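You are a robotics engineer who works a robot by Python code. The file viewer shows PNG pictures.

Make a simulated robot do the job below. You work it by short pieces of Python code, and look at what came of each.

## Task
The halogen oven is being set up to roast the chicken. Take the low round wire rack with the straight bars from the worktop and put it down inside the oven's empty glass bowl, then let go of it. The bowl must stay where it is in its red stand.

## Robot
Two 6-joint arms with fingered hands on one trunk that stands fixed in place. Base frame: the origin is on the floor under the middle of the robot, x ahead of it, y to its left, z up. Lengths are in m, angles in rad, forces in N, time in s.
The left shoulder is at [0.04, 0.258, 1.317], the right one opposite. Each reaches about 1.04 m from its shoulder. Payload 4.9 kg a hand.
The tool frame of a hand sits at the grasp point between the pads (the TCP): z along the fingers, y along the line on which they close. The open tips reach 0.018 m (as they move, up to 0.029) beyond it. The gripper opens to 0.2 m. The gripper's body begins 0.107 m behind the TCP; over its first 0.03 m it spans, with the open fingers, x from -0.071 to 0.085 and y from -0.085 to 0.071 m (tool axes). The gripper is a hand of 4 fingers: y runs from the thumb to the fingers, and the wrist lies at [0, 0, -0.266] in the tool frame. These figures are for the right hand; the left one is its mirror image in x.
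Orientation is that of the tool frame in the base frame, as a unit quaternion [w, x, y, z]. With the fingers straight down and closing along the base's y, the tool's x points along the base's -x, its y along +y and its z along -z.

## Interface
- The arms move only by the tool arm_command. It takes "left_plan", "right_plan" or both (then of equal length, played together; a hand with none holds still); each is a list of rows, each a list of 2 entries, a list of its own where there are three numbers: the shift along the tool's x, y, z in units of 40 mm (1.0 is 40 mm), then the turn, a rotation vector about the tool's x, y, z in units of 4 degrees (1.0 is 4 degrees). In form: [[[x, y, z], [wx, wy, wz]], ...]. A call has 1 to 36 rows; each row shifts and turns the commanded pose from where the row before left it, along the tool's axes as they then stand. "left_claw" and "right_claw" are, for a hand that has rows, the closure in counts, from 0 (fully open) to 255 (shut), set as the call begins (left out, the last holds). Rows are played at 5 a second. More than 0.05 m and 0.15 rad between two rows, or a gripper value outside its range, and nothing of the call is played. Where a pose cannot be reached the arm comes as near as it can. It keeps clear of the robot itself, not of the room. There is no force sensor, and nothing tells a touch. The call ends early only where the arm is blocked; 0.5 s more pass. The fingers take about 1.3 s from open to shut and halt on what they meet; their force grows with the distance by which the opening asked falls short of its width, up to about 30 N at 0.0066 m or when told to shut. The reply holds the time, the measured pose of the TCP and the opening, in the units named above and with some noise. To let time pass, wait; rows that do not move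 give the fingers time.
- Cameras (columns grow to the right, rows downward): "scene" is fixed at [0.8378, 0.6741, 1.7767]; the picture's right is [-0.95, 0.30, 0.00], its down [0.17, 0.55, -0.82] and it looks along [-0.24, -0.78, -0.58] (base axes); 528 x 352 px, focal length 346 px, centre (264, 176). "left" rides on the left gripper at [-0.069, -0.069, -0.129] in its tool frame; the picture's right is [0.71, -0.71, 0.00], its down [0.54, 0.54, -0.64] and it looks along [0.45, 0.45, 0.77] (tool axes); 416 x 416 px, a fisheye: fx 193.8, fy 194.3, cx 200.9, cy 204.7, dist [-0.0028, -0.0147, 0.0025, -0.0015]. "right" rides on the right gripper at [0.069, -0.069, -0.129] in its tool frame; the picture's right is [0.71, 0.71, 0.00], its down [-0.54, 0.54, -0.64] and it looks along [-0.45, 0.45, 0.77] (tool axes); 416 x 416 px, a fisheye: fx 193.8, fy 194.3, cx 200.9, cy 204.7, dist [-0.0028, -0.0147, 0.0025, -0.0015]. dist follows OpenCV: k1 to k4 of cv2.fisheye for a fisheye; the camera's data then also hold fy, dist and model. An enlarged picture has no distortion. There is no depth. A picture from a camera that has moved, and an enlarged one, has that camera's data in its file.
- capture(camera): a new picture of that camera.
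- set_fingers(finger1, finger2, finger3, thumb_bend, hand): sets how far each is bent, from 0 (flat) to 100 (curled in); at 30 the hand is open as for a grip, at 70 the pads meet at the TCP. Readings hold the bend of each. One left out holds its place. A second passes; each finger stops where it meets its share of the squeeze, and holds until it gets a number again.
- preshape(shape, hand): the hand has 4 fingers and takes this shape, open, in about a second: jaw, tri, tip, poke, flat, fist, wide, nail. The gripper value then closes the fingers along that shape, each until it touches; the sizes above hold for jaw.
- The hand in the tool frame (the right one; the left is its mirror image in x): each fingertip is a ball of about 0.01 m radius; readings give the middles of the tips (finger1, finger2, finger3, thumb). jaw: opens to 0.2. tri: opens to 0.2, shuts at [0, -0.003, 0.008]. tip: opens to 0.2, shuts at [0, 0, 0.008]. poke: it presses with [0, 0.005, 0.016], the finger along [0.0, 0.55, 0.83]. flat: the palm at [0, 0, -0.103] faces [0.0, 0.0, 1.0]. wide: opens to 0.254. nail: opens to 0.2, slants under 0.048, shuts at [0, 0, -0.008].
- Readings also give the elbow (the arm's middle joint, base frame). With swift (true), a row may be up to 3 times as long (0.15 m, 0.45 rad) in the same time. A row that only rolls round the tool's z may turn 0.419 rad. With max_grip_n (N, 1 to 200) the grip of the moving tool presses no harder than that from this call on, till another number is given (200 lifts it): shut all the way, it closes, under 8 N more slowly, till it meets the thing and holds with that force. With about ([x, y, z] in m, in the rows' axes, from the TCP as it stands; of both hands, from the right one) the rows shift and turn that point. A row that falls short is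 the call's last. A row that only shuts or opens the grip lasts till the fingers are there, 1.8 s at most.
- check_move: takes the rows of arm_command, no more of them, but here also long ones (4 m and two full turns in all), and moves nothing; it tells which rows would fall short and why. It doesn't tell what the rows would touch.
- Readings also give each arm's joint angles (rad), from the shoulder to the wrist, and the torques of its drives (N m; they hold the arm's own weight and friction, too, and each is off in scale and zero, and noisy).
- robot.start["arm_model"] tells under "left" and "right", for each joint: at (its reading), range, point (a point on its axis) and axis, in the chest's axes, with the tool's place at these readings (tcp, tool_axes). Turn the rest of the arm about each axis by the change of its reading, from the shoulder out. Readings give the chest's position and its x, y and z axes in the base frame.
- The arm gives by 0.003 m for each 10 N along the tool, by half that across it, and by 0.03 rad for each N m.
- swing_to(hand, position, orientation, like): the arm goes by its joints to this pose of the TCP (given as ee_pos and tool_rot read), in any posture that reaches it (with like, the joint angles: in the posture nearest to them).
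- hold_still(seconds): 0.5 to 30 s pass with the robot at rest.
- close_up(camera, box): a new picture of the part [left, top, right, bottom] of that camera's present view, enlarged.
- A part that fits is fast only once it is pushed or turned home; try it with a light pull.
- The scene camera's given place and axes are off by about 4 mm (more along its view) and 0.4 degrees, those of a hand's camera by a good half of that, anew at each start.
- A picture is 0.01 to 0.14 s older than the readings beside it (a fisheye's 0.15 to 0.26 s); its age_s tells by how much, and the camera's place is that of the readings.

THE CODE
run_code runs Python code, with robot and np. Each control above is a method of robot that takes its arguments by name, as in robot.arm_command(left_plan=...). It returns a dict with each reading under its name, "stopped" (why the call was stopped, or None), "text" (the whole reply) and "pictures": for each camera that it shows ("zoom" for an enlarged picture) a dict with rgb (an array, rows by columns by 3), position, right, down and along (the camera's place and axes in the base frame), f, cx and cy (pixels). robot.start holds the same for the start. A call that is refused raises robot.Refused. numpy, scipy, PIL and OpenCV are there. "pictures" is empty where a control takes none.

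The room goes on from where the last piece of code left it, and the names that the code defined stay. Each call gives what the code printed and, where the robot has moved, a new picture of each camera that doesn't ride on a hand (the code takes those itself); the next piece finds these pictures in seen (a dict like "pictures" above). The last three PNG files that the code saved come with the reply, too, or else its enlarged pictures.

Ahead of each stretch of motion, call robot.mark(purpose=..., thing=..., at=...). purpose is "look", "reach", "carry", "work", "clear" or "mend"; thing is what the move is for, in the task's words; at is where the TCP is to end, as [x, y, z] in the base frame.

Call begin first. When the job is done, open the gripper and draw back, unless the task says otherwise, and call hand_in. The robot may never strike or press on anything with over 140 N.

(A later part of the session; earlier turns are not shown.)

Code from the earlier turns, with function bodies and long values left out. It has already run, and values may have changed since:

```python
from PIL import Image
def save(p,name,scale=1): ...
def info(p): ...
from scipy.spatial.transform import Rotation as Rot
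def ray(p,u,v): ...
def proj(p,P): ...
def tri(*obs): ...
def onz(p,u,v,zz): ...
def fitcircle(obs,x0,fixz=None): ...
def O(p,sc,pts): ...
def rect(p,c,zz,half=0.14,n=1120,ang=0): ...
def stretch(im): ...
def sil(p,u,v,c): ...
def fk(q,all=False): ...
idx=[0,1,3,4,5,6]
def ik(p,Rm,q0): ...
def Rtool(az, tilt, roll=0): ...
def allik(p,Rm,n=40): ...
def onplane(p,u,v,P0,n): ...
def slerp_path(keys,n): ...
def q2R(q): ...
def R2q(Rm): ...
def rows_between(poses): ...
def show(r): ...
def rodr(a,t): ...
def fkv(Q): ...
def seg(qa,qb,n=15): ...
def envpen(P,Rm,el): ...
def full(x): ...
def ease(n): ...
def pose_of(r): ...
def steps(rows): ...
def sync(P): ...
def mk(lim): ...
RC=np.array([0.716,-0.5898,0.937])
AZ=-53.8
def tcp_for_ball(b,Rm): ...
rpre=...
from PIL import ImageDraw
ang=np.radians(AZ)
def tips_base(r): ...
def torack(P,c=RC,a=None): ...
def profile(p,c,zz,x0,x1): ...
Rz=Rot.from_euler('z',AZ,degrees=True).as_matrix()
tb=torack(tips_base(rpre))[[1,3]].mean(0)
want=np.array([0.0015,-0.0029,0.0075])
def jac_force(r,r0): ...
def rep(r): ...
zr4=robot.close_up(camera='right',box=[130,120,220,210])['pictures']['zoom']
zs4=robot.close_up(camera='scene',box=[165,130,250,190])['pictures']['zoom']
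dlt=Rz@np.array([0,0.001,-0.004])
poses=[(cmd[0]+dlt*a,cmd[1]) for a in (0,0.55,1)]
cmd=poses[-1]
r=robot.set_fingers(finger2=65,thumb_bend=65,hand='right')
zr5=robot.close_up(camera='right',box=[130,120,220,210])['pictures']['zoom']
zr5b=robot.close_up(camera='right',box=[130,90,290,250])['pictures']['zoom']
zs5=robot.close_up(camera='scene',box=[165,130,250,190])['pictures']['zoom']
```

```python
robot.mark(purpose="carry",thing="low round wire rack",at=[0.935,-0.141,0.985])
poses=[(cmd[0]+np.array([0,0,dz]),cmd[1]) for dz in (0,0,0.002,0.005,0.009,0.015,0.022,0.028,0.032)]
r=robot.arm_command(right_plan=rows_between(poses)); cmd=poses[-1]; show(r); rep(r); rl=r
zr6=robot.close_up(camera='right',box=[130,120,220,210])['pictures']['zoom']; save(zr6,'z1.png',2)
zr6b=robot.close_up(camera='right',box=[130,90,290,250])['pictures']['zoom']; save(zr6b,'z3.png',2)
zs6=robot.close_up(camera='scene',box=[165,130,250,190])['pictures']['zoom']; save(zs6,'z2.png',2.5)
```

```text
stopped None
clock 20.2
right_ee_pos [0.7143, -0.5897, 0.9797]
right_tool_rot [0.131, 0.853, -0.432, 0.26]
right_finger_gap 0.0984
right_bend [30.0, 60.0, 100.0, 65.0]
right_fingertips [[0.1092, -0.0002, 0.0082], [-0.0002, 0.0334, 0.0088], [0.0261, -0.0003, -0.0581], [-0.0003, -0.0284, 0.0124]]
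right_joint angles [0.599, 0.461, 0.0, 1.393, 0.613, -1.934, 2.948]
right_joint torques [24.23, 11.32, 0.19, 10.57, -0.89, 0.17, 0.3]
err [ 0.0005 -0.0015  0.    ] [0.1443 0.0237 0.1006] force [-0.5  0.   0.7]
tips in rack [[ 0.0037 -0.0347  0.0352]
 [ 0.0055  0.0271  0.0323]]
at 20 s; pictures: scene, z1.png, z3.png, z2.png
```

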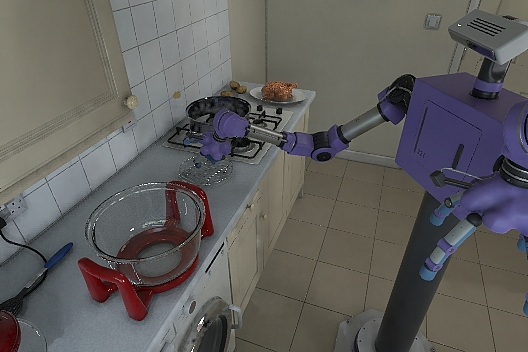

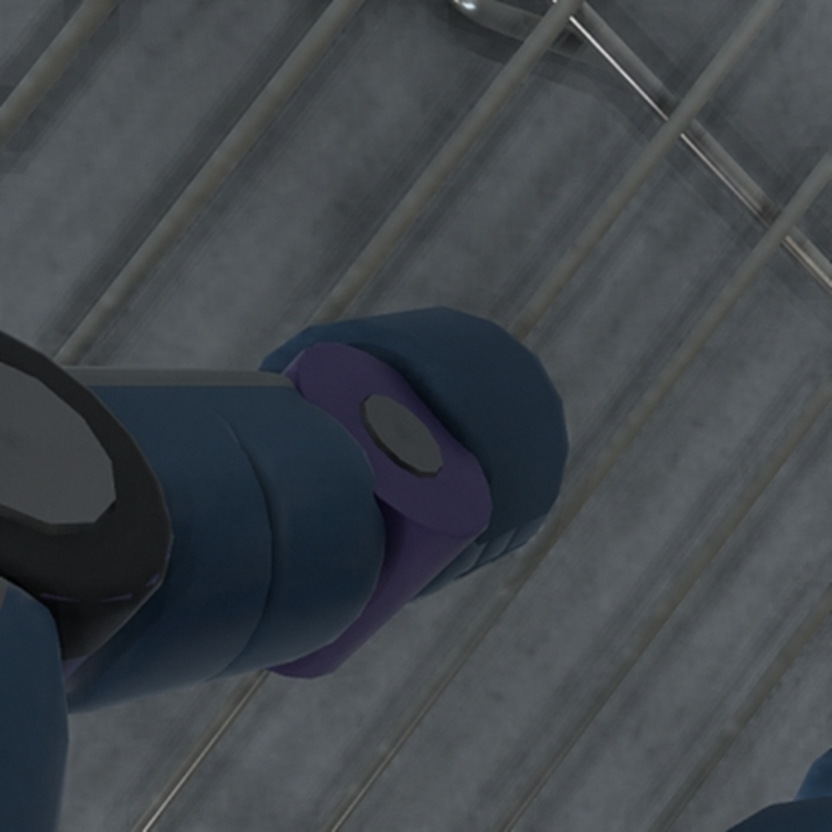

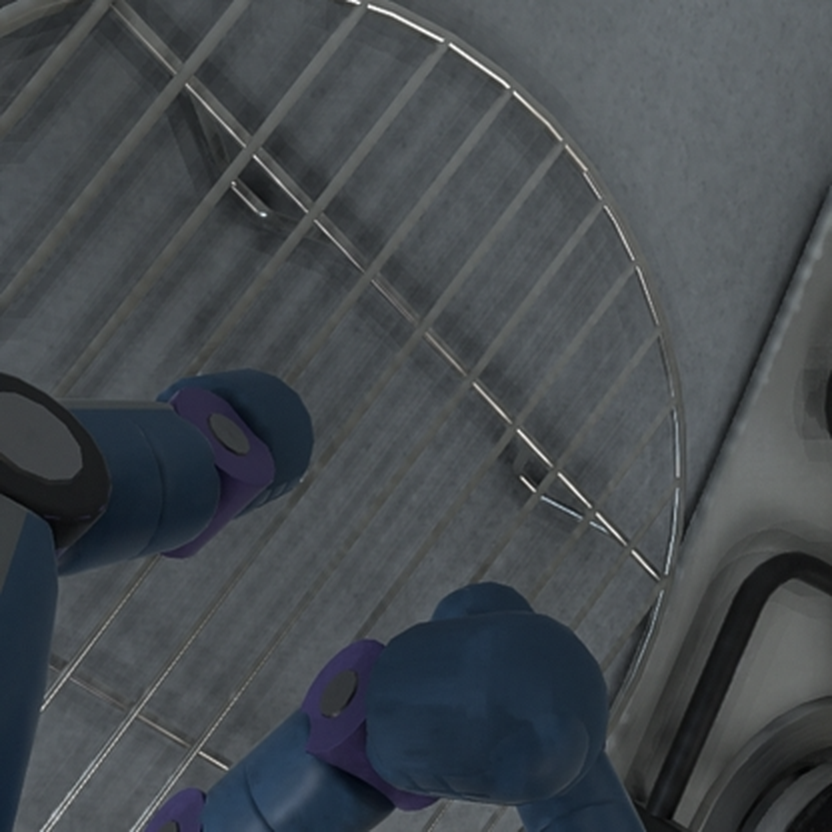

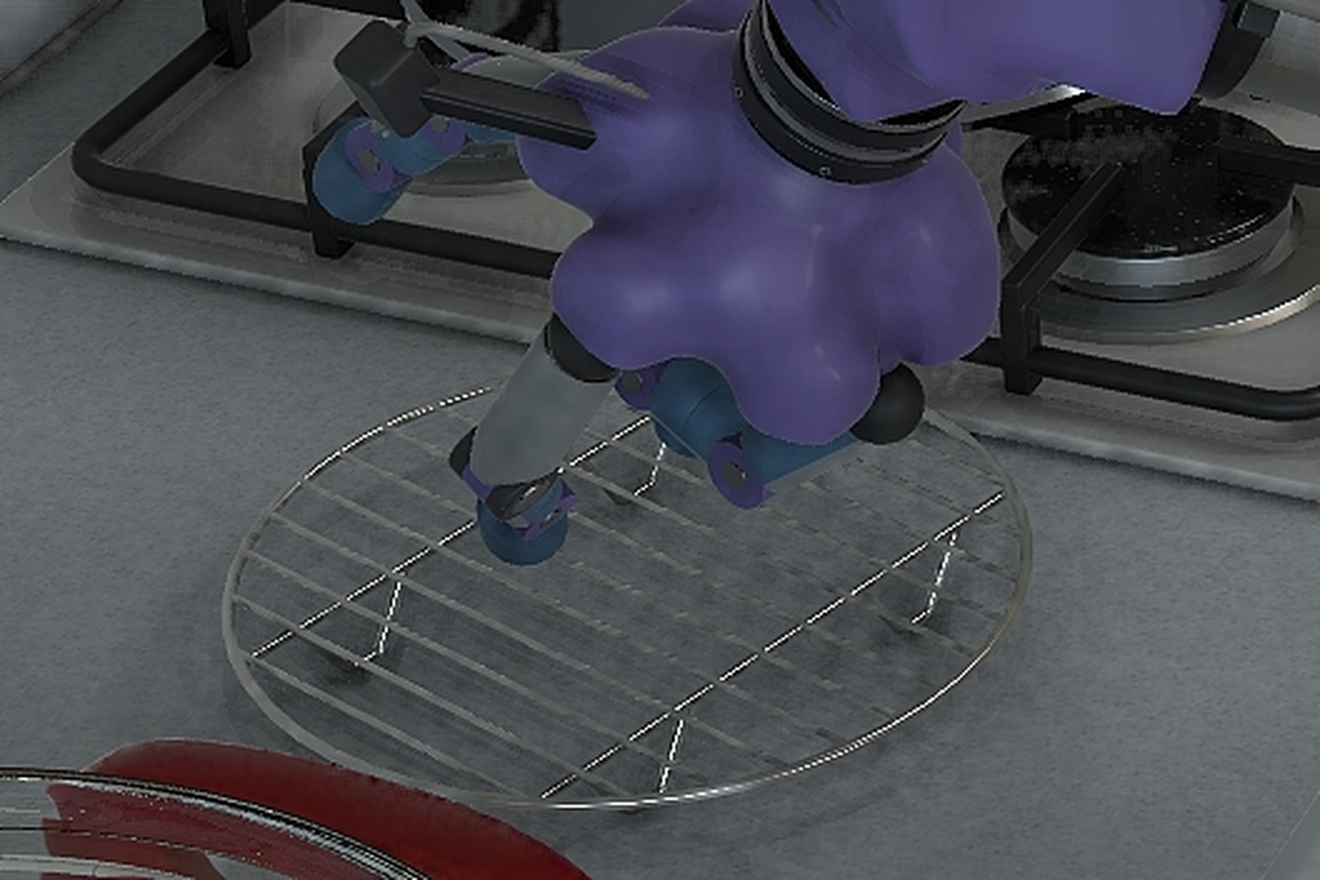

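```python
robot.mark(purpose="mend",thing="low round wire rack",at=[0.714,-0.588,0.956])
Image.fromarray(stretch(rect(zr6b,RC,0.939,ang=ang))).save('z1.png')
r=robot.set_fingers(finger2=61,thumb_bend=61,hand='right'); print(r['right_fingertips'],r['right_bend']); rep(r)
```

```text
[[0.1092, -0.0002, 0.0082], [0.0004, 0.0318, 0.0084], [0.0261, -0.0003, -0.0581], [0.0007, -0.0315, 0.0078]] [30.0, 61.0, 100.0, 61.0]
err [ 0.0004 -0.0013 -0.0005] [0.1443 0.0237 0.1006] force [-1.5  0.8  0.5]
tips in rack [[ 0.0038 -0.0331  0.0354]
 [ 0.0036  0.0302  0.0362]]
at 21 s; pictures: scene, z1.png
```

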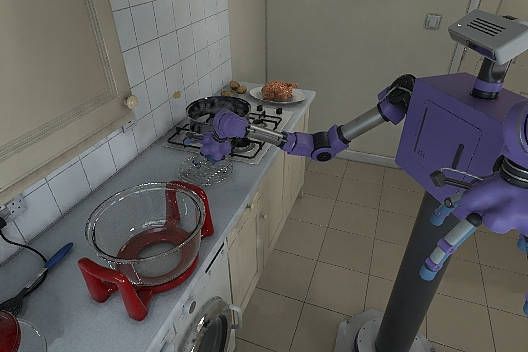

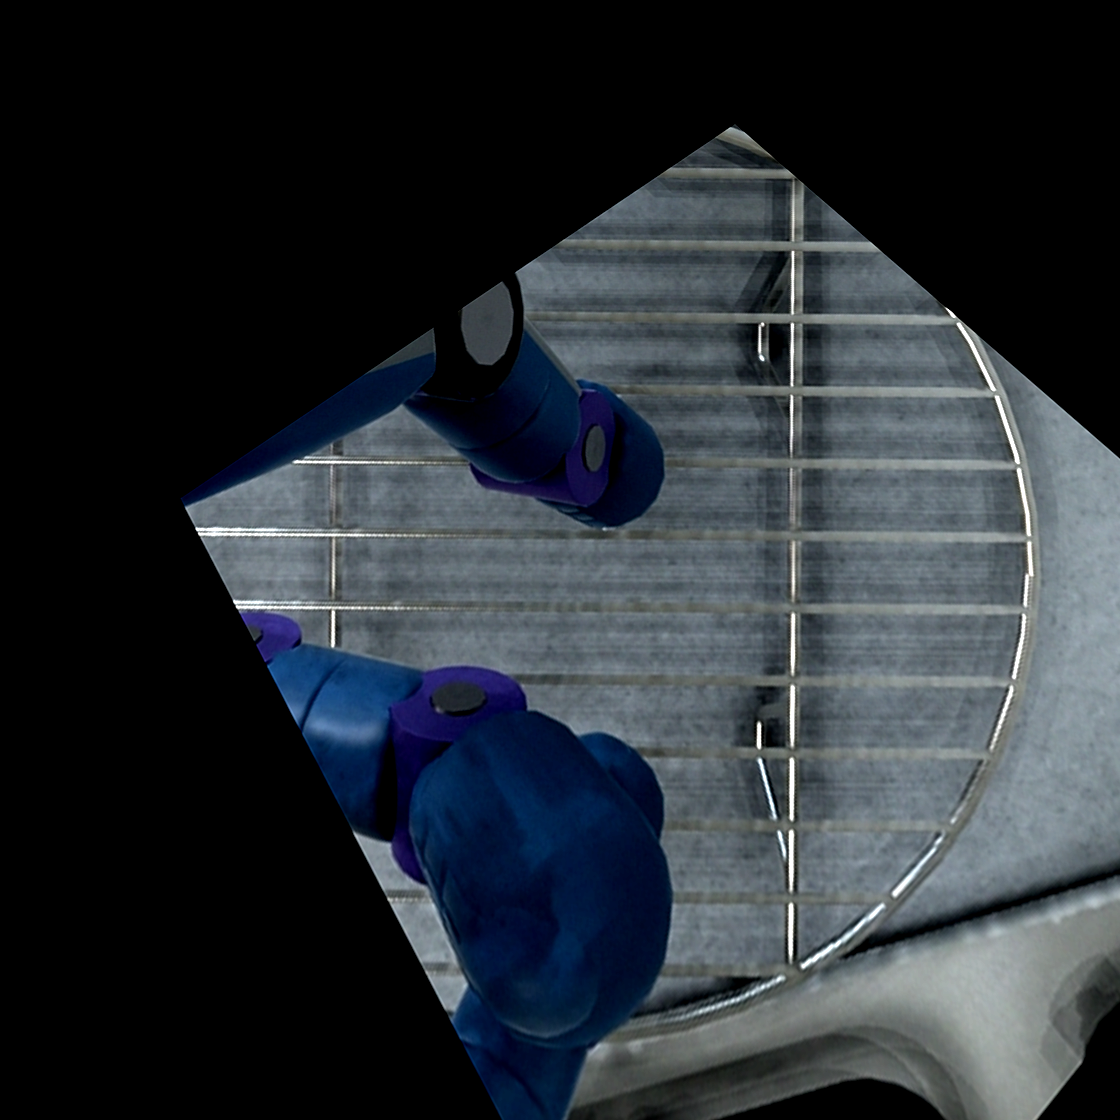

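```python
rair=r
tb=torack(tips_base(r))[[1,3]].mean(0)
dlt=Rz@(np.array([0.002,-0.0032,0.011])-tb)
poses=[(cmd[0]+dlt*np.array([a,a,b]),cmd[1]) for a,b in [(0,0),(0.5,0.25),(1,0.58),(1,0.85),(1,1)]]
r=robot.arm_command(right_plan=rows_between(poses),max_grip_n=12); cmd=poses[-1]; print(r['right_fingertips'],r['right_bend']); rep(r)
zr7=robot.close_up(camera='right',box=[140,125,220,205])['pictures']['zoom']; save(zr7,'z1.png',2)
```

```text
[[0.1092, -0.0002, 0.0082], [0.0004, 0.0318, 0.0084], [0.0261, -0.0003, -0.0581], [0.0007, -0.0315, 0.0078]] [30.0, 61.0, 100.0, 61.0]
err [ 0.0006  0.0006 -0.0004] [0.1443 0.0237 0.1006] force [0.4 0.9 0.7]
tips in rack [[ 0.0006 -0.0336  0.0107]
 [ 0.0004  0.0297  0.0115]]
at 23 s; pictures: scene, z1.png
```

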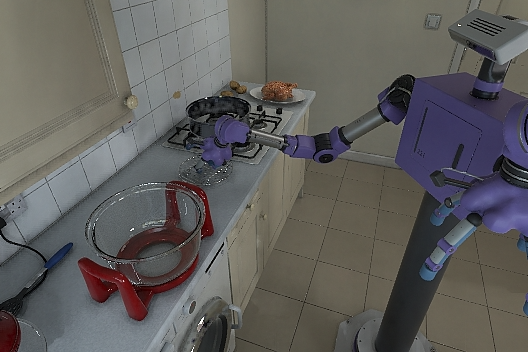

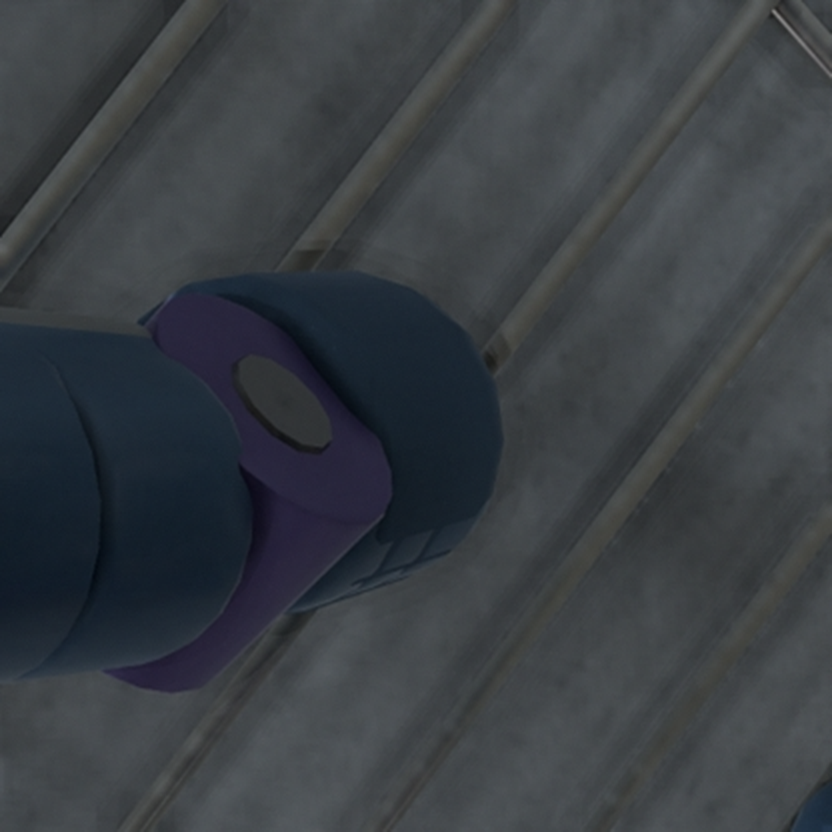

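```python
r=robot.set_fingers(finger2=68,thumb_bend=68,hand='right'); print(r['right_fingertips'],r['right_bend']); rep(r)
zr8=robot.close_up(camera='right',box=[140,125,220,205])['pictures']['zoom']; save(zr8,'z1.png',2)
zr8b=robot.close_up(camera='right',box=[130,90,290,250])['pictures']['zoom']
Image.fromarray(stretch(rect(zr8b,RC,0.939,ang=ang))).save('z2.png')
```

```text
[[0.1092, -0.0002, 0.0082], [0.0009, 0.0323, 0.01], [0.0261, -0.0003, -0.0581], [-0.0006, -0.0232, 0.011]] [30.0, 60.0, 100.0, 67.0]
err [0.0009 0.0024 0.0032] [ 0.239  -0.5159  0.2507] force [1.  3.5 6.4]
tips in rack [[ 0.0008 -0.0327  0.013 ]
 [-0.0001  0.0228  0.0119]]
at 24 s; pictures: scene, z1.png, z2.png
```

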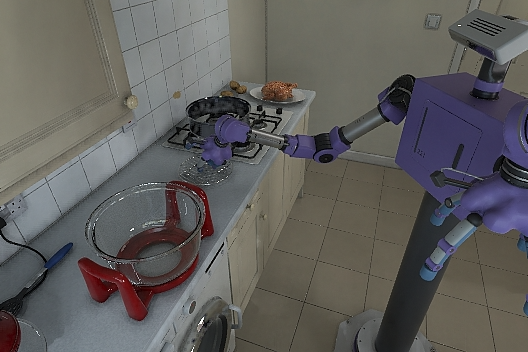

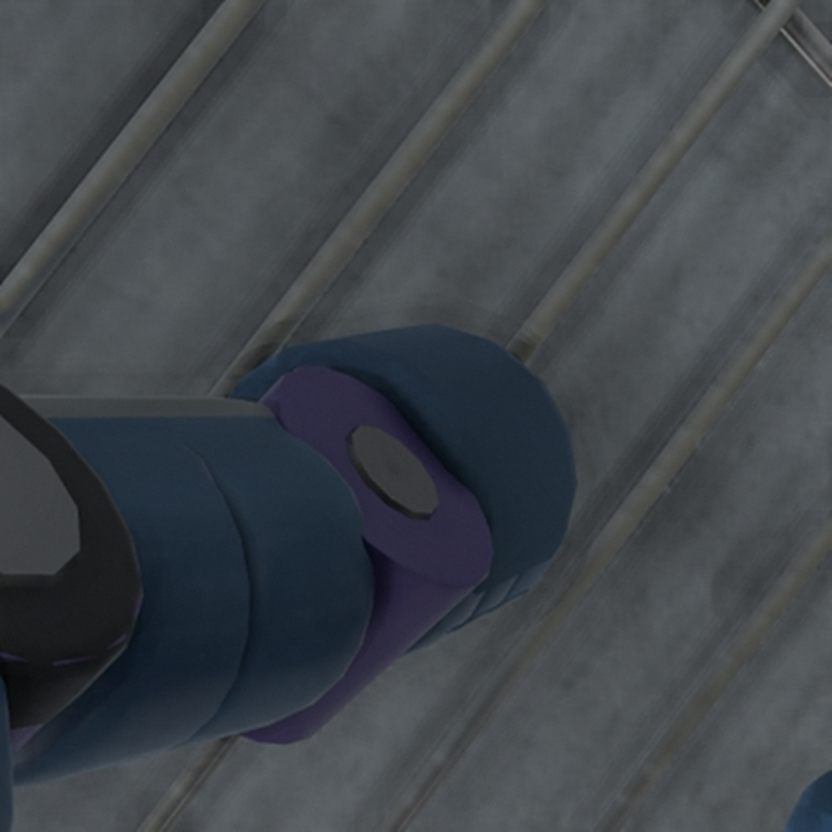

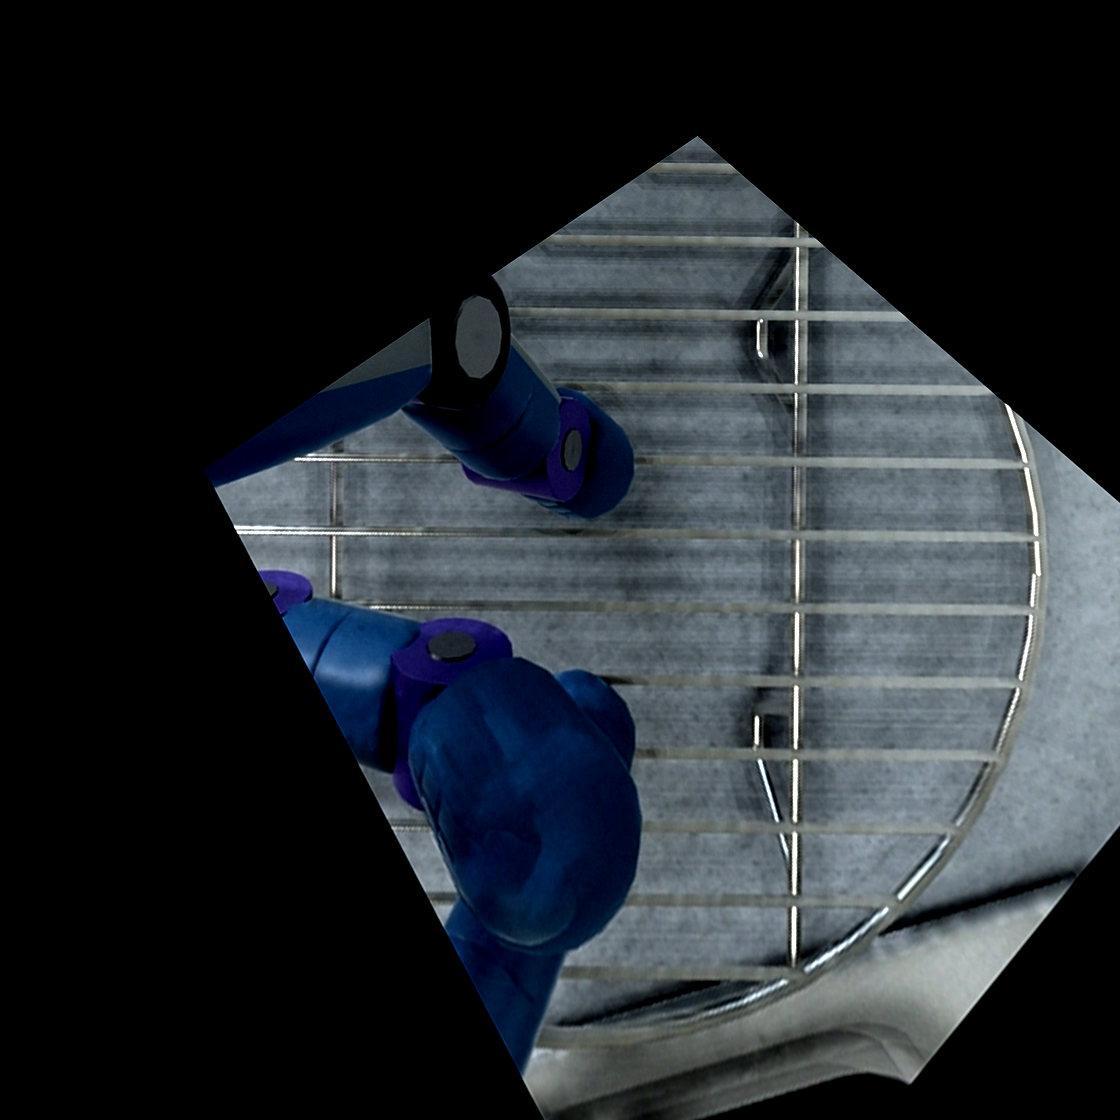

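```python
poses=[cmd,(cmd[0]+np.array([0,0,0.001]),cmd[1])]
r=robot.arm_command(right_plan=rows_between(poses),max_grip_n=200); cmd=poses[-1]; print(r['right_fingertips'],r['right_bend']); rep(r)
r=robot.set_fingers(finger2=72,thumb_bend=72,hand='right'); print(r['right_fingertips'],r['right_bend']); rep(r)
zr9=robot.close_up(camera='right',box=[140,125,220,205])['pictures']['zoom']; save(zr9,'z1.png',2)
zr9b=robot.close_up(camera='right',box=[130,90,290,250])['pictures']['zoom']
Image.fromarray(stretch(rect(zr9b,RC,0.939,ang=ang))).save('z2.png')
zs9=robot.close_up(camera='scene',box=[165,130,250,190])['pictures']['zoom']; save(zs9,'z3.png',2.5)
```

```text
[[0.1092, -0.0002, 0.0082], [-0.0014, 0.0338, 0.0095], [0.0261, -0.0003, -0.0581], [-0.0006, -0.0232, 0.011]] [30.0, 60.0, 100.0, 67.0]
err [-0.0008  0.0017  0.0019] [ 0.2406 -0.271   0.1906] force [-1.   2.2  4.9]
tips in rack [[-0.0019 -0.036   0.0119]
 [-0.0006  0.021   0.0115]]
[[0.1092, -0.0002, 0.0082], [0.004, 0.0367, 0.015], [0.0261, -0.0003, -0.0581], [-0.0008, -0.0161, 0.0115]] [30.0, 57.0, 100.0, 70.0]
err [-0.0001 -0.0002  0.0035] [-0.3262  0.1395  0.0939] force [-2.   1.5  6.6]
tips in rack [[ 0.0076 -0.0396  0.0124]
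 [ 0.0016  0.0132  0.0124]]
at 25 s; pictures: scene, z1.png, z2.png, z3.png
```

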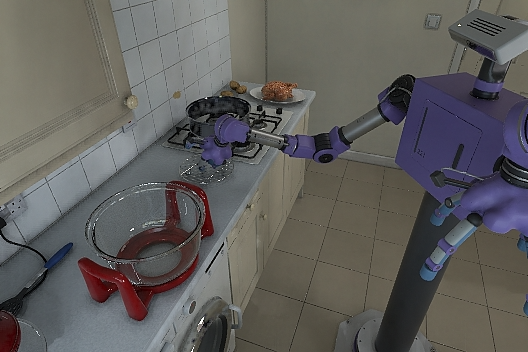

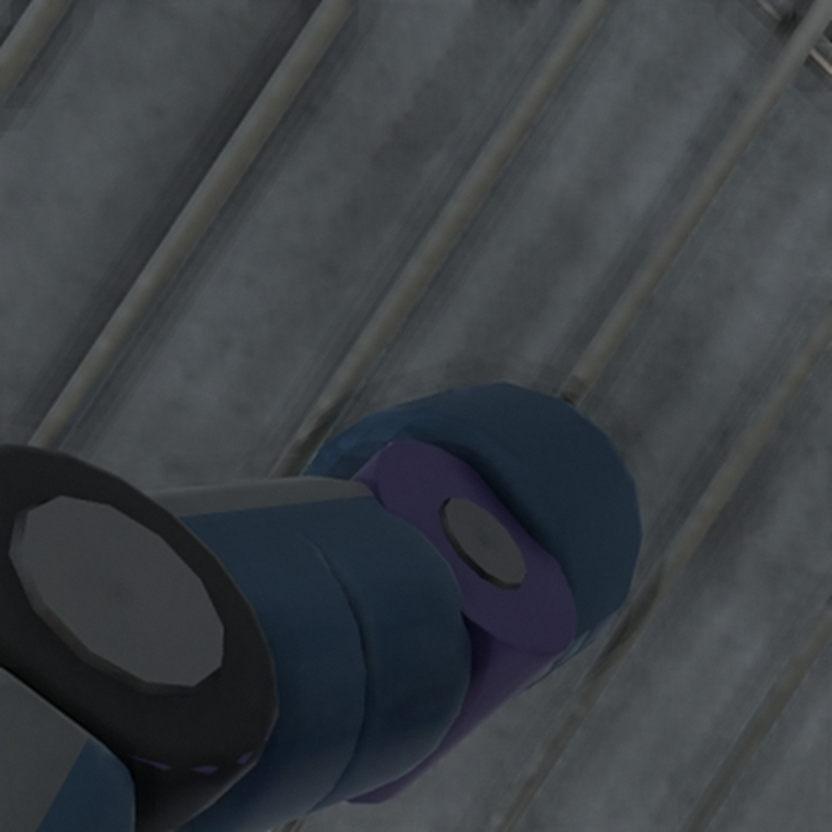

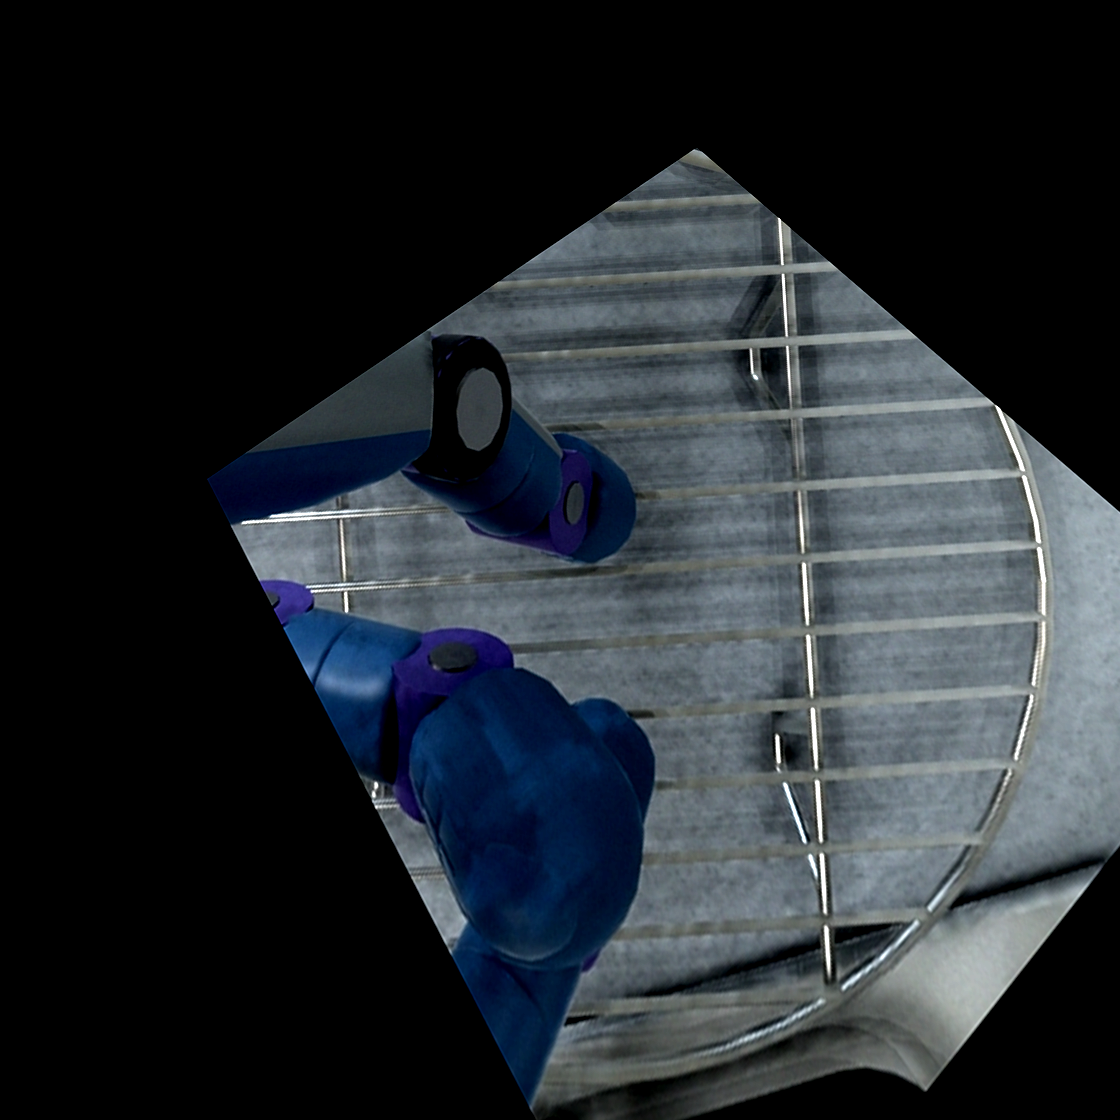

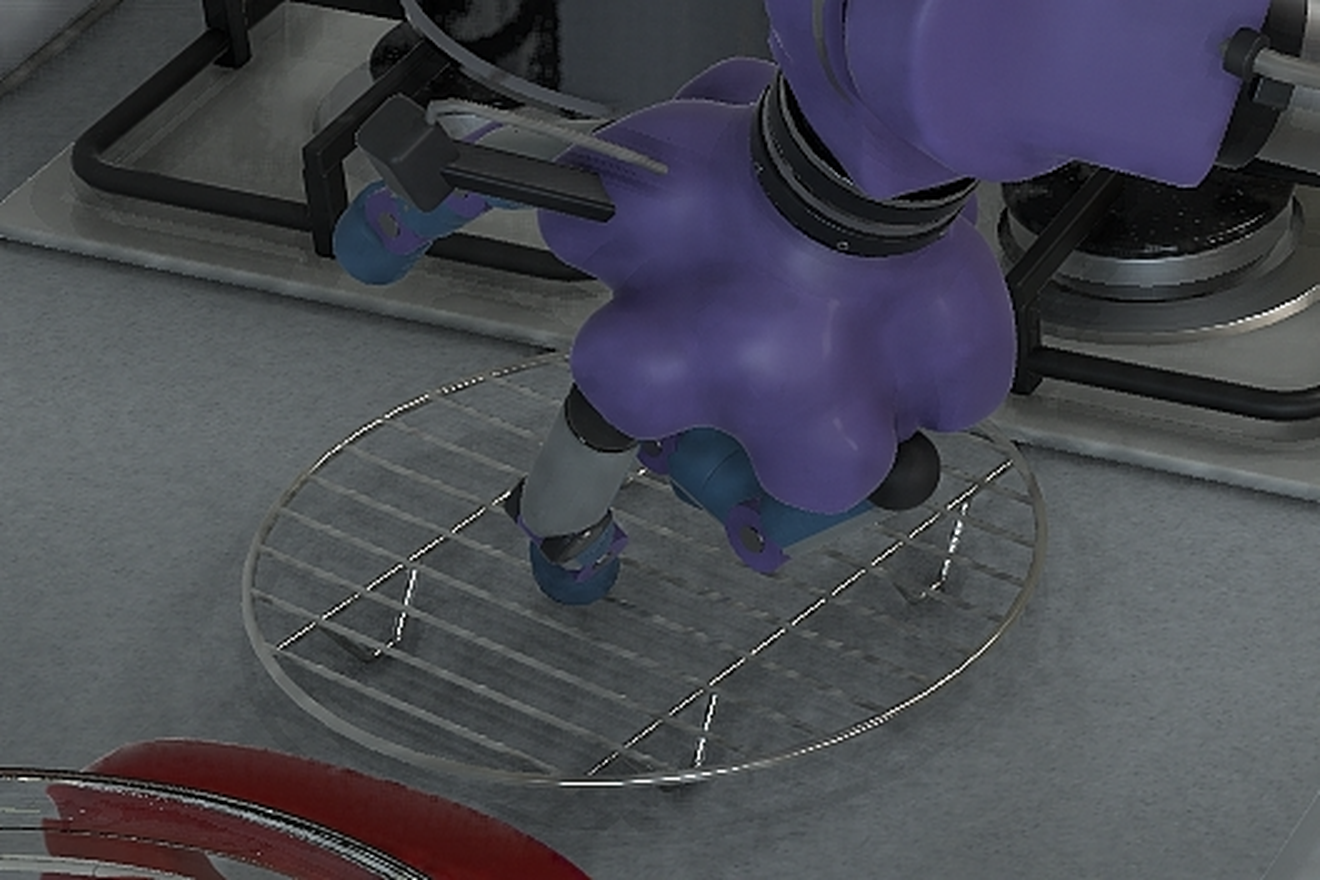

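```python
robot.mark(purpose="carry",thing="low round wire rack",at=[0.935,-0.141,0.99])
poses=[(cmd[0]+np.array([0,0,dz]),cmd[1]) for dz in (0,0.002,0.005,0.009,0.015,0.022,0.028,0.032)]
r=robot.arm_command(right_plan=rows_between(poses)); cmd=poses[-1]; show(r); rep(r); rl=r
zr10=robot.close_up(camera='right',box=[140,125,220,205])['pictures']['zoom']; save(zr10,'z1.png',2)
zr10b=robot.close_up(camera='right',box=[130,90,290,250])['pictures']['zoom']; save(zr10b,'z3.png',2)
zs10=robot.close_up(camera='scene',box=[165,130,250,190])['pictures']['zoom']; save(zs10,'z2.png',2.5)
```

```text
stopped None
clock 27.1
right_ee_pos [0.7115, -0.5876, 0.9879]
right_tool_rot [0.13, 0.853, -0.431, 0.262]
right_finger_gap 0.0945
right_bend [30.0, 65.0, 100.0, 75.0]
right_fingertips [[0.1092, -0.0002, 0.0082], [-0.0026, 0.021, 0.0092], [0.0261, -0.0003, -0.0581], [0.0001, -0.0043, 0.0058]]
right_joint angles [0.597, 0.468, 0.0, 1.415, 0.635, -1.963, 2.962]
right_joint torques [25.16, 12.03, 0.06, 10.04, -0.74, 0.03, 0.28]
err [ 0.0002  0.0003 -0.    ] [ 0.113  -0.2063  0.2586] force [-3.2  2.1  1.1]
tips in rack [[-0.0013 -0.0233  0.0417]
 [-0.0011  0.002   0.0462]]
at 27 s; pictures: scene, z1.png, z3.png, z2.png
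```

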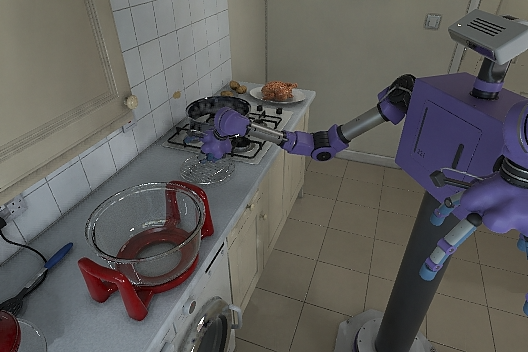

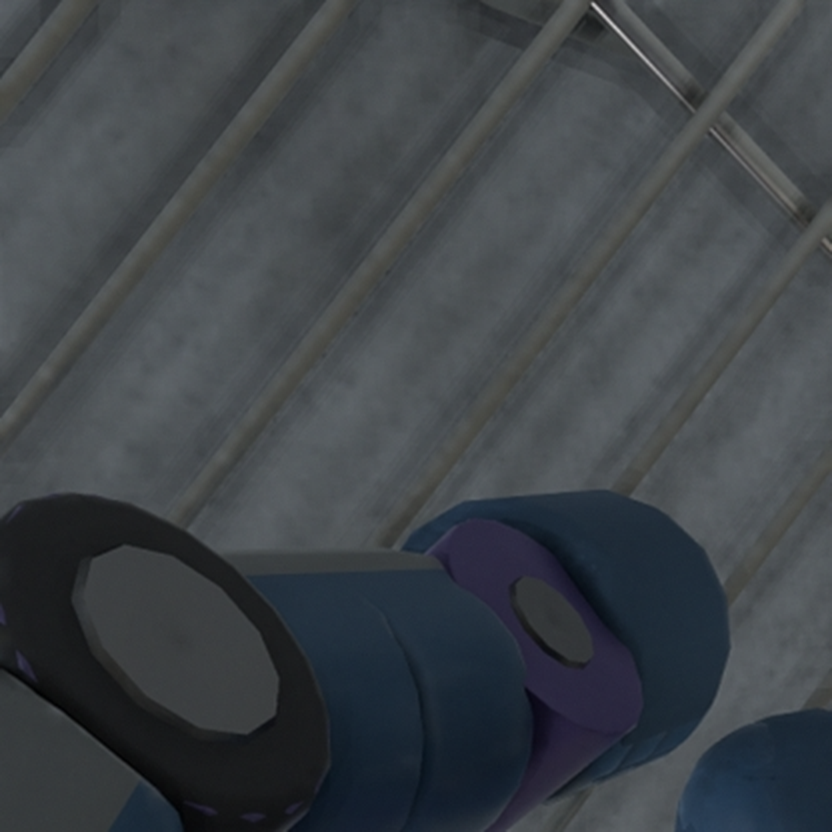

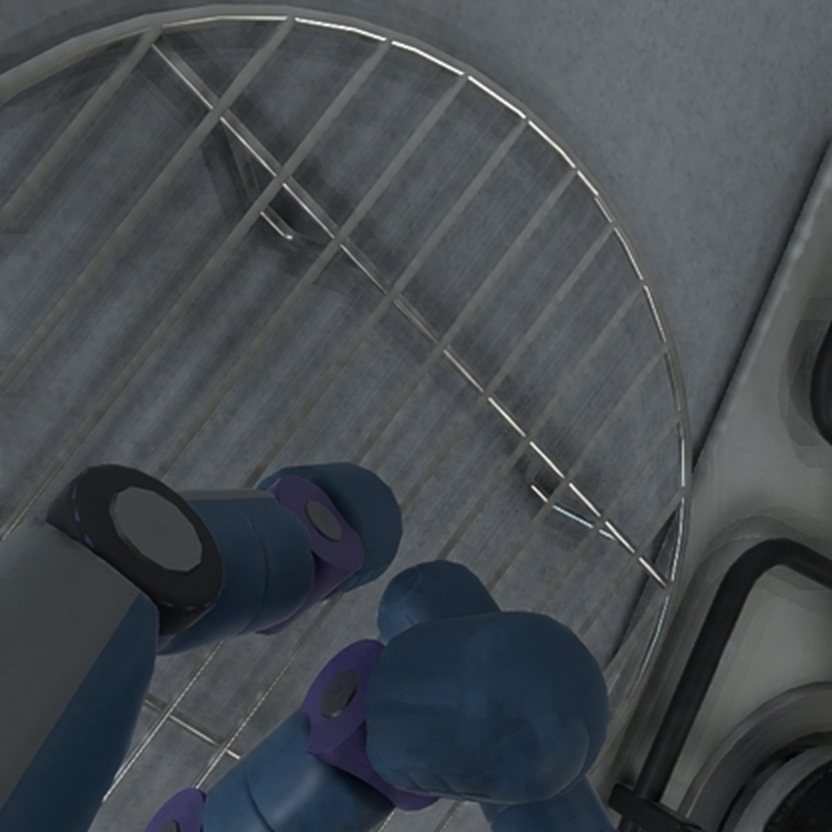

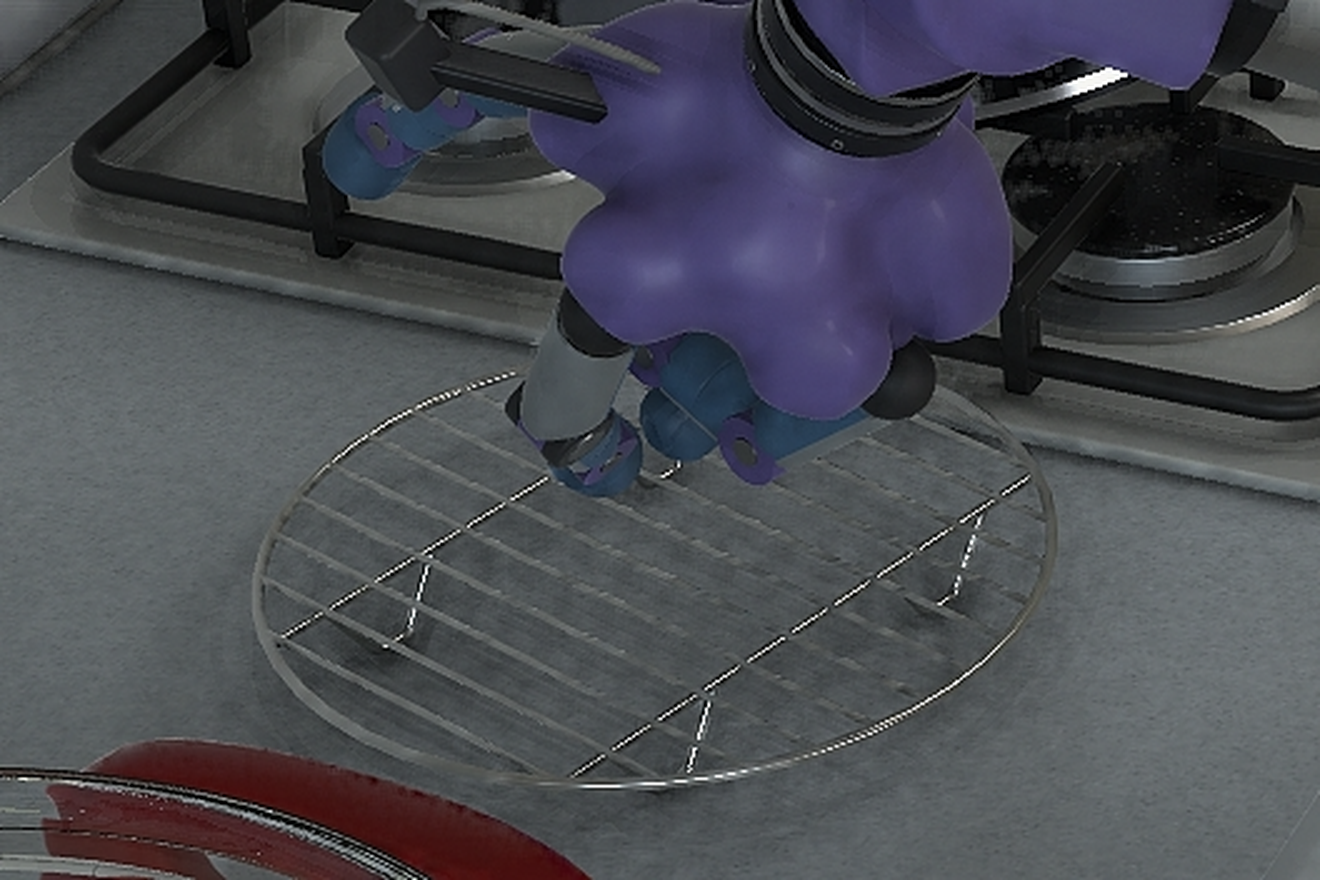

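```python
zr10c=robot.close_up(camera='right',box=[60,60,300,300])['pictures']['zoom']
def rackfit(p,c,a,zz=0.939,xs=(620,760),ks=range(0,12),show_=None):
    im=rect(p,c,zz,ang=a)
    if show_: 
        I=Image.fromarray(stretch(im)); d=ImageDraw.Draw(I)
        for k in range(12):
            y=560-(k-5.5)*0.01812/0.00025; d.line([(660,y),(700,y)],fill='red'); d.line([(880,y),(900,y)],fill='red'); d.line([(380,y),(400,y)],fill='red')
        for x in (-0.058,0.058): d.line([(560+x/0.00025,540),(560+x/0.00025,580)],fill='red')
        I.save(show_)
rackfit(zr10b,RC,ang,show_='z1.png'); rackfit(zr10c,RC,ang,show_='z2.png')
for t in (10,14,18):
    print(t,ik(np.array([0.707,-0.595,0.957]),Rtool(-53.5,t),r['right_joint angles']),ik(np.array([0.707,-0.595,0.99]),Rtool(-53.5,t),r['right_joint angles']))
```

```text
10 (array([ 0.8619,  0.5001,  0.    ,  0.9662,  0.9762, -2.154 ,  2.9389]), np.float64(5.962002119744423e-12)) (array([ 0.8971,  0.507 ,  0.    ,  0.9912,  1.0301, -2.2488,  2.9924]), np.float64(4.888841602437579e-12))
14 (array([ 0.8004,  0.5004,  0.    ,  1.0622,  0.9364, -2.1219,  2.9473]), np.float64(6.4571193302909945e-09)) (array([ 0.8368,  0.5079,  0.    ,  1.0863,  0.9897, -2.2151,  2.9963]), np.float64(1.529899702704412e-13))
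18 (array([ 0.7444,  0.4991,  0.    ,  1.1459,  0.8853, -2.082 ,  2.9498]), np.float64(2.1275608633491478e-11)) (array([ 0.7814,  0.5074,  0.    ,  1.17  ,  0.9381, -2.1738,  2.9942]), np.float64(4.185727226348841e-10))
at 27 s; pictures: z1.png, z2.png
```

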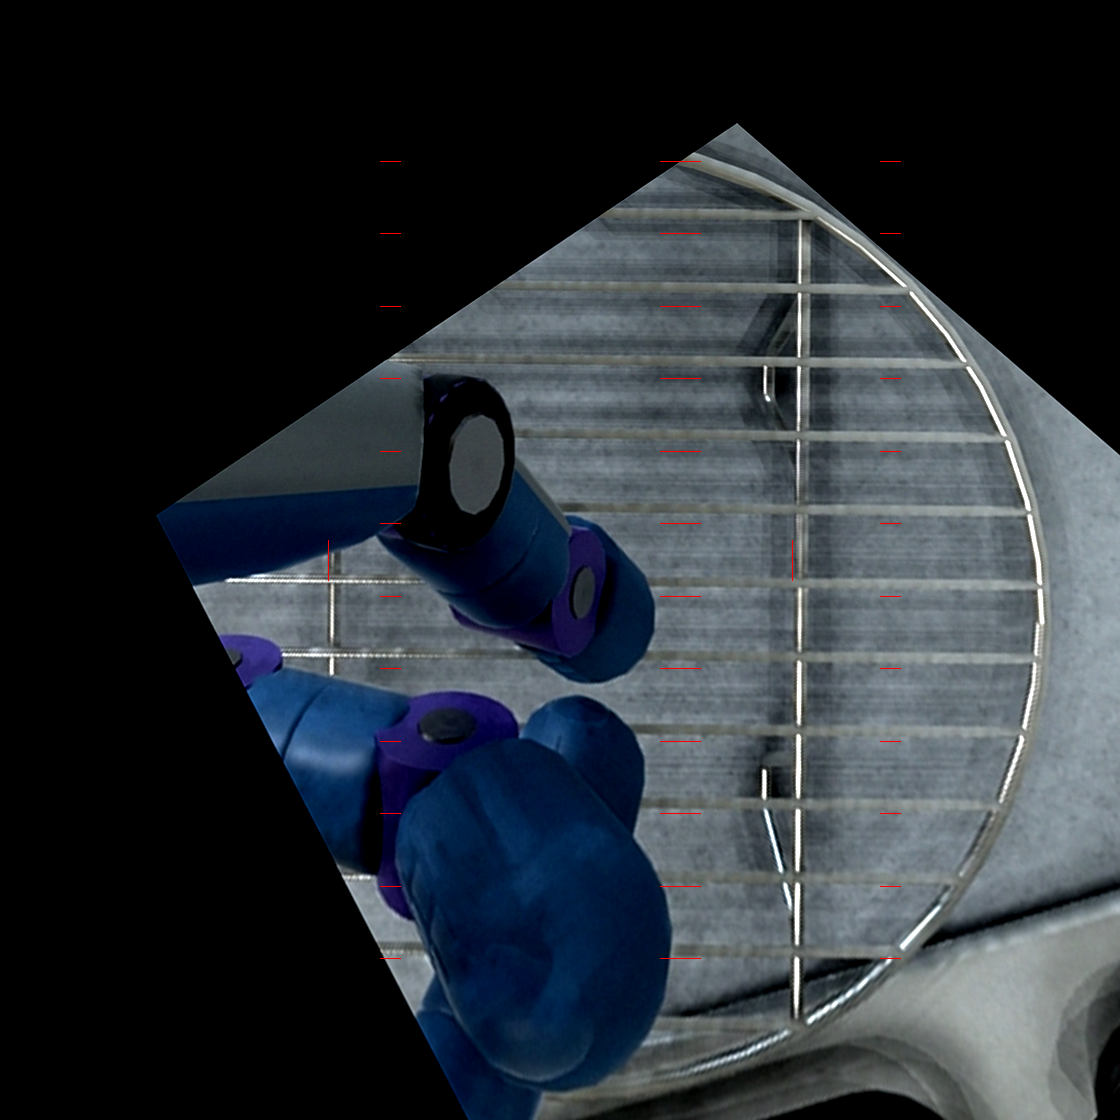

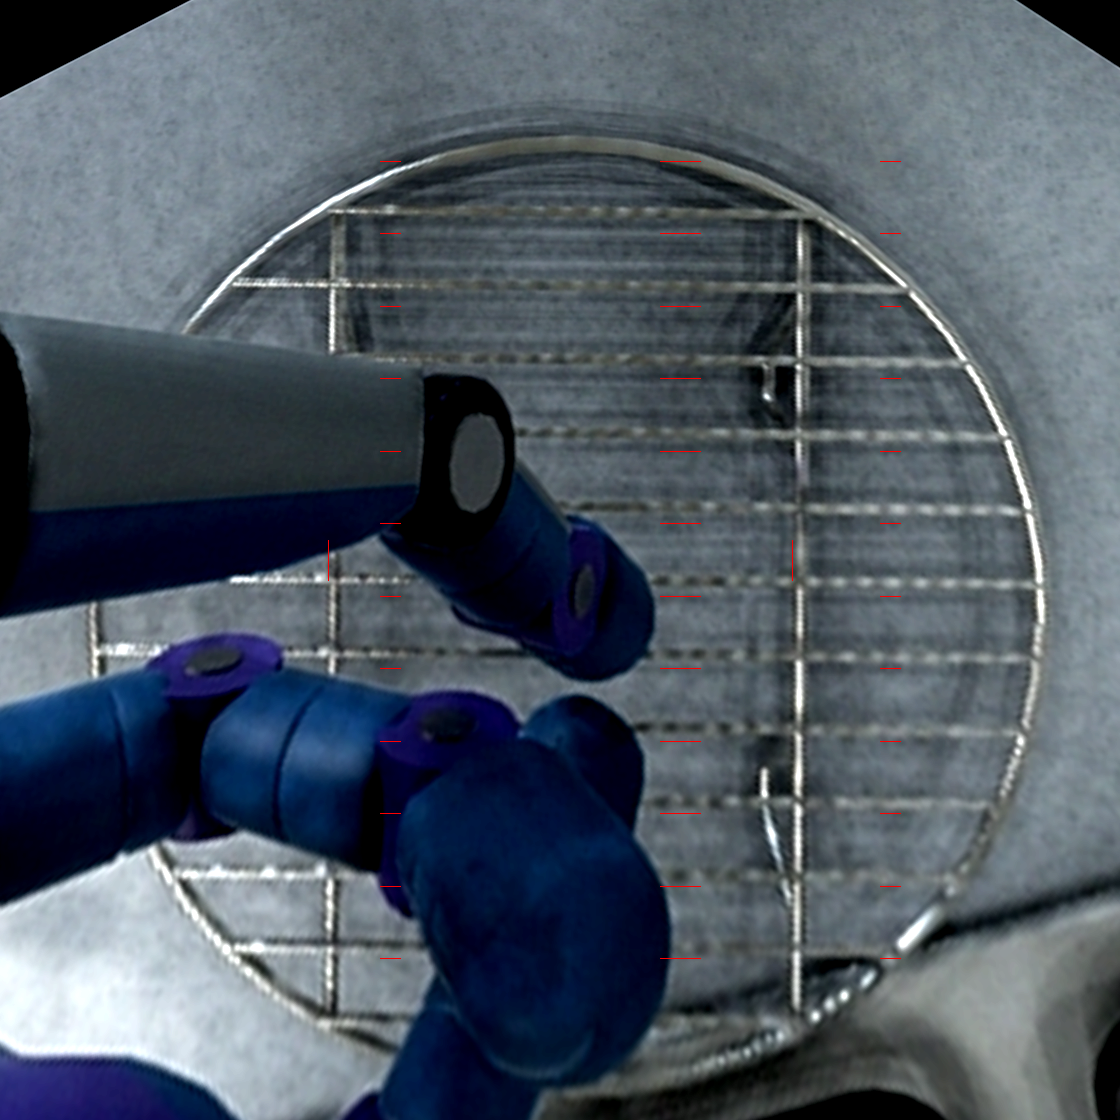

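```python
RC0=RC.copy()
RC=RC0+Rz@np.array([0.0015,-0.0135,0]); AZ=-54.2; ang=np.radians(AZ); Rz=Rot.from_euler('z',AZ,degrees=True).as_matrix(); print(RC)
robot.mark(purpose="mend",thing="low round wire rack",at=[0.705,-0.597,0.955])
r=robot.set_fingers(finger2=60.5,thumb_bend=60.5,hand='right'); print(r['right_fingertips'],r['right_bend'])
TILT=14; Rg=Rtool(-53.3,TILT); pg=tcp_for_ball(RC+[0,0,0.020],Rg)
from scipy.spatial.transform import Slerp
def line(a,b,n,s=None):
    sl=Slerp([0,1],Rot.from_matrix([a[1],b[1]])); s=ease(n) if s is None else s
    return [(a[0]+(b[0]-a[0])*t,sl(t).as_matrix()) for t in s]
poses=line(cmd,(pg,Rg),6); rows=rows_between(poses); print(steps(rows))
ck=robot.check_move(right_plan=rows); print(ck['text'])
if 'would fall short' not in ck['text']:
    r=robot.arm_command(right_plan=rows,max_grip_n=15); cmd=poses[-1]; show(r); rpre=r; rep(r)
    zr11=robot.close_up(camera='right',box=[130,90,290,250])['pictures']['zoom']
    zr11c=robot.close_up(camera='right',box=[70,70,320,320])['pictures']['zoom']
    rackfit(zr11,RC,ang,show_='z1.png'); rackfit(zr11c,RC,ang,show_='z2.png')
    zs11=robot.close_up(camera='scene',box=[165,130,250,190])['pictures']['zoom']; save(zs11,'z3.png',2.5)
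```

```text
[ 0.706 -0.599  0.937]
[[0.1092, -0.0002, 0.0082], [-0.0002, 0.0349, 0.0079], [0.0261, -0.0003, -0.0581], [0.0, -0.0342, 0.0091]] [30.0, 60.0, 100.0, 61.0]
(np.float64(0.0056), np.float64(0.075))
every row is in reach
right fingertips at the last pose, as now bent (base frame): [[0.769, -0.684, 0.983], [0.678, -0.62, 0.957], [0.712, -0.607, 1.026], [0.734, -0.579, 0.956]]
stopped None
clock 29.9
right_ee_pos [0.7049, -0.5965, 0.9641]
right_tool_rot [0.055, 0.887, -0.445, 0.109]
right_finger_gap 0.0997
right_bend [30.0, 60.0, 100.0, 60.0]
right_fingertips [[0.1092, -0.0002, 0.0082], [-0.0002, 0.0349, 0.0079], [0.0261, -0.0003, -0.0581], [0.0, -0.0342, 0.0091]]
right_joint angles [0.799, 0.51, 0.0, 1.079, 0.96, -2.149, 2.958]
right_joint torques [27.6, 12.15, 0.07, 10.65, -0.25, 0.12, 0.2]
err [ 0.0001  0.0009 -0.0007] [-0.0413  0.0093  0.011 ] force [-0. -0. -0.]
tips in rack [[ 0.0012 -0.0478  0.0194]
 [ 0.0006  0.0213  0.0183]]
at 30 s; pictures: scene, z1.png, z2.png, z3.png
```

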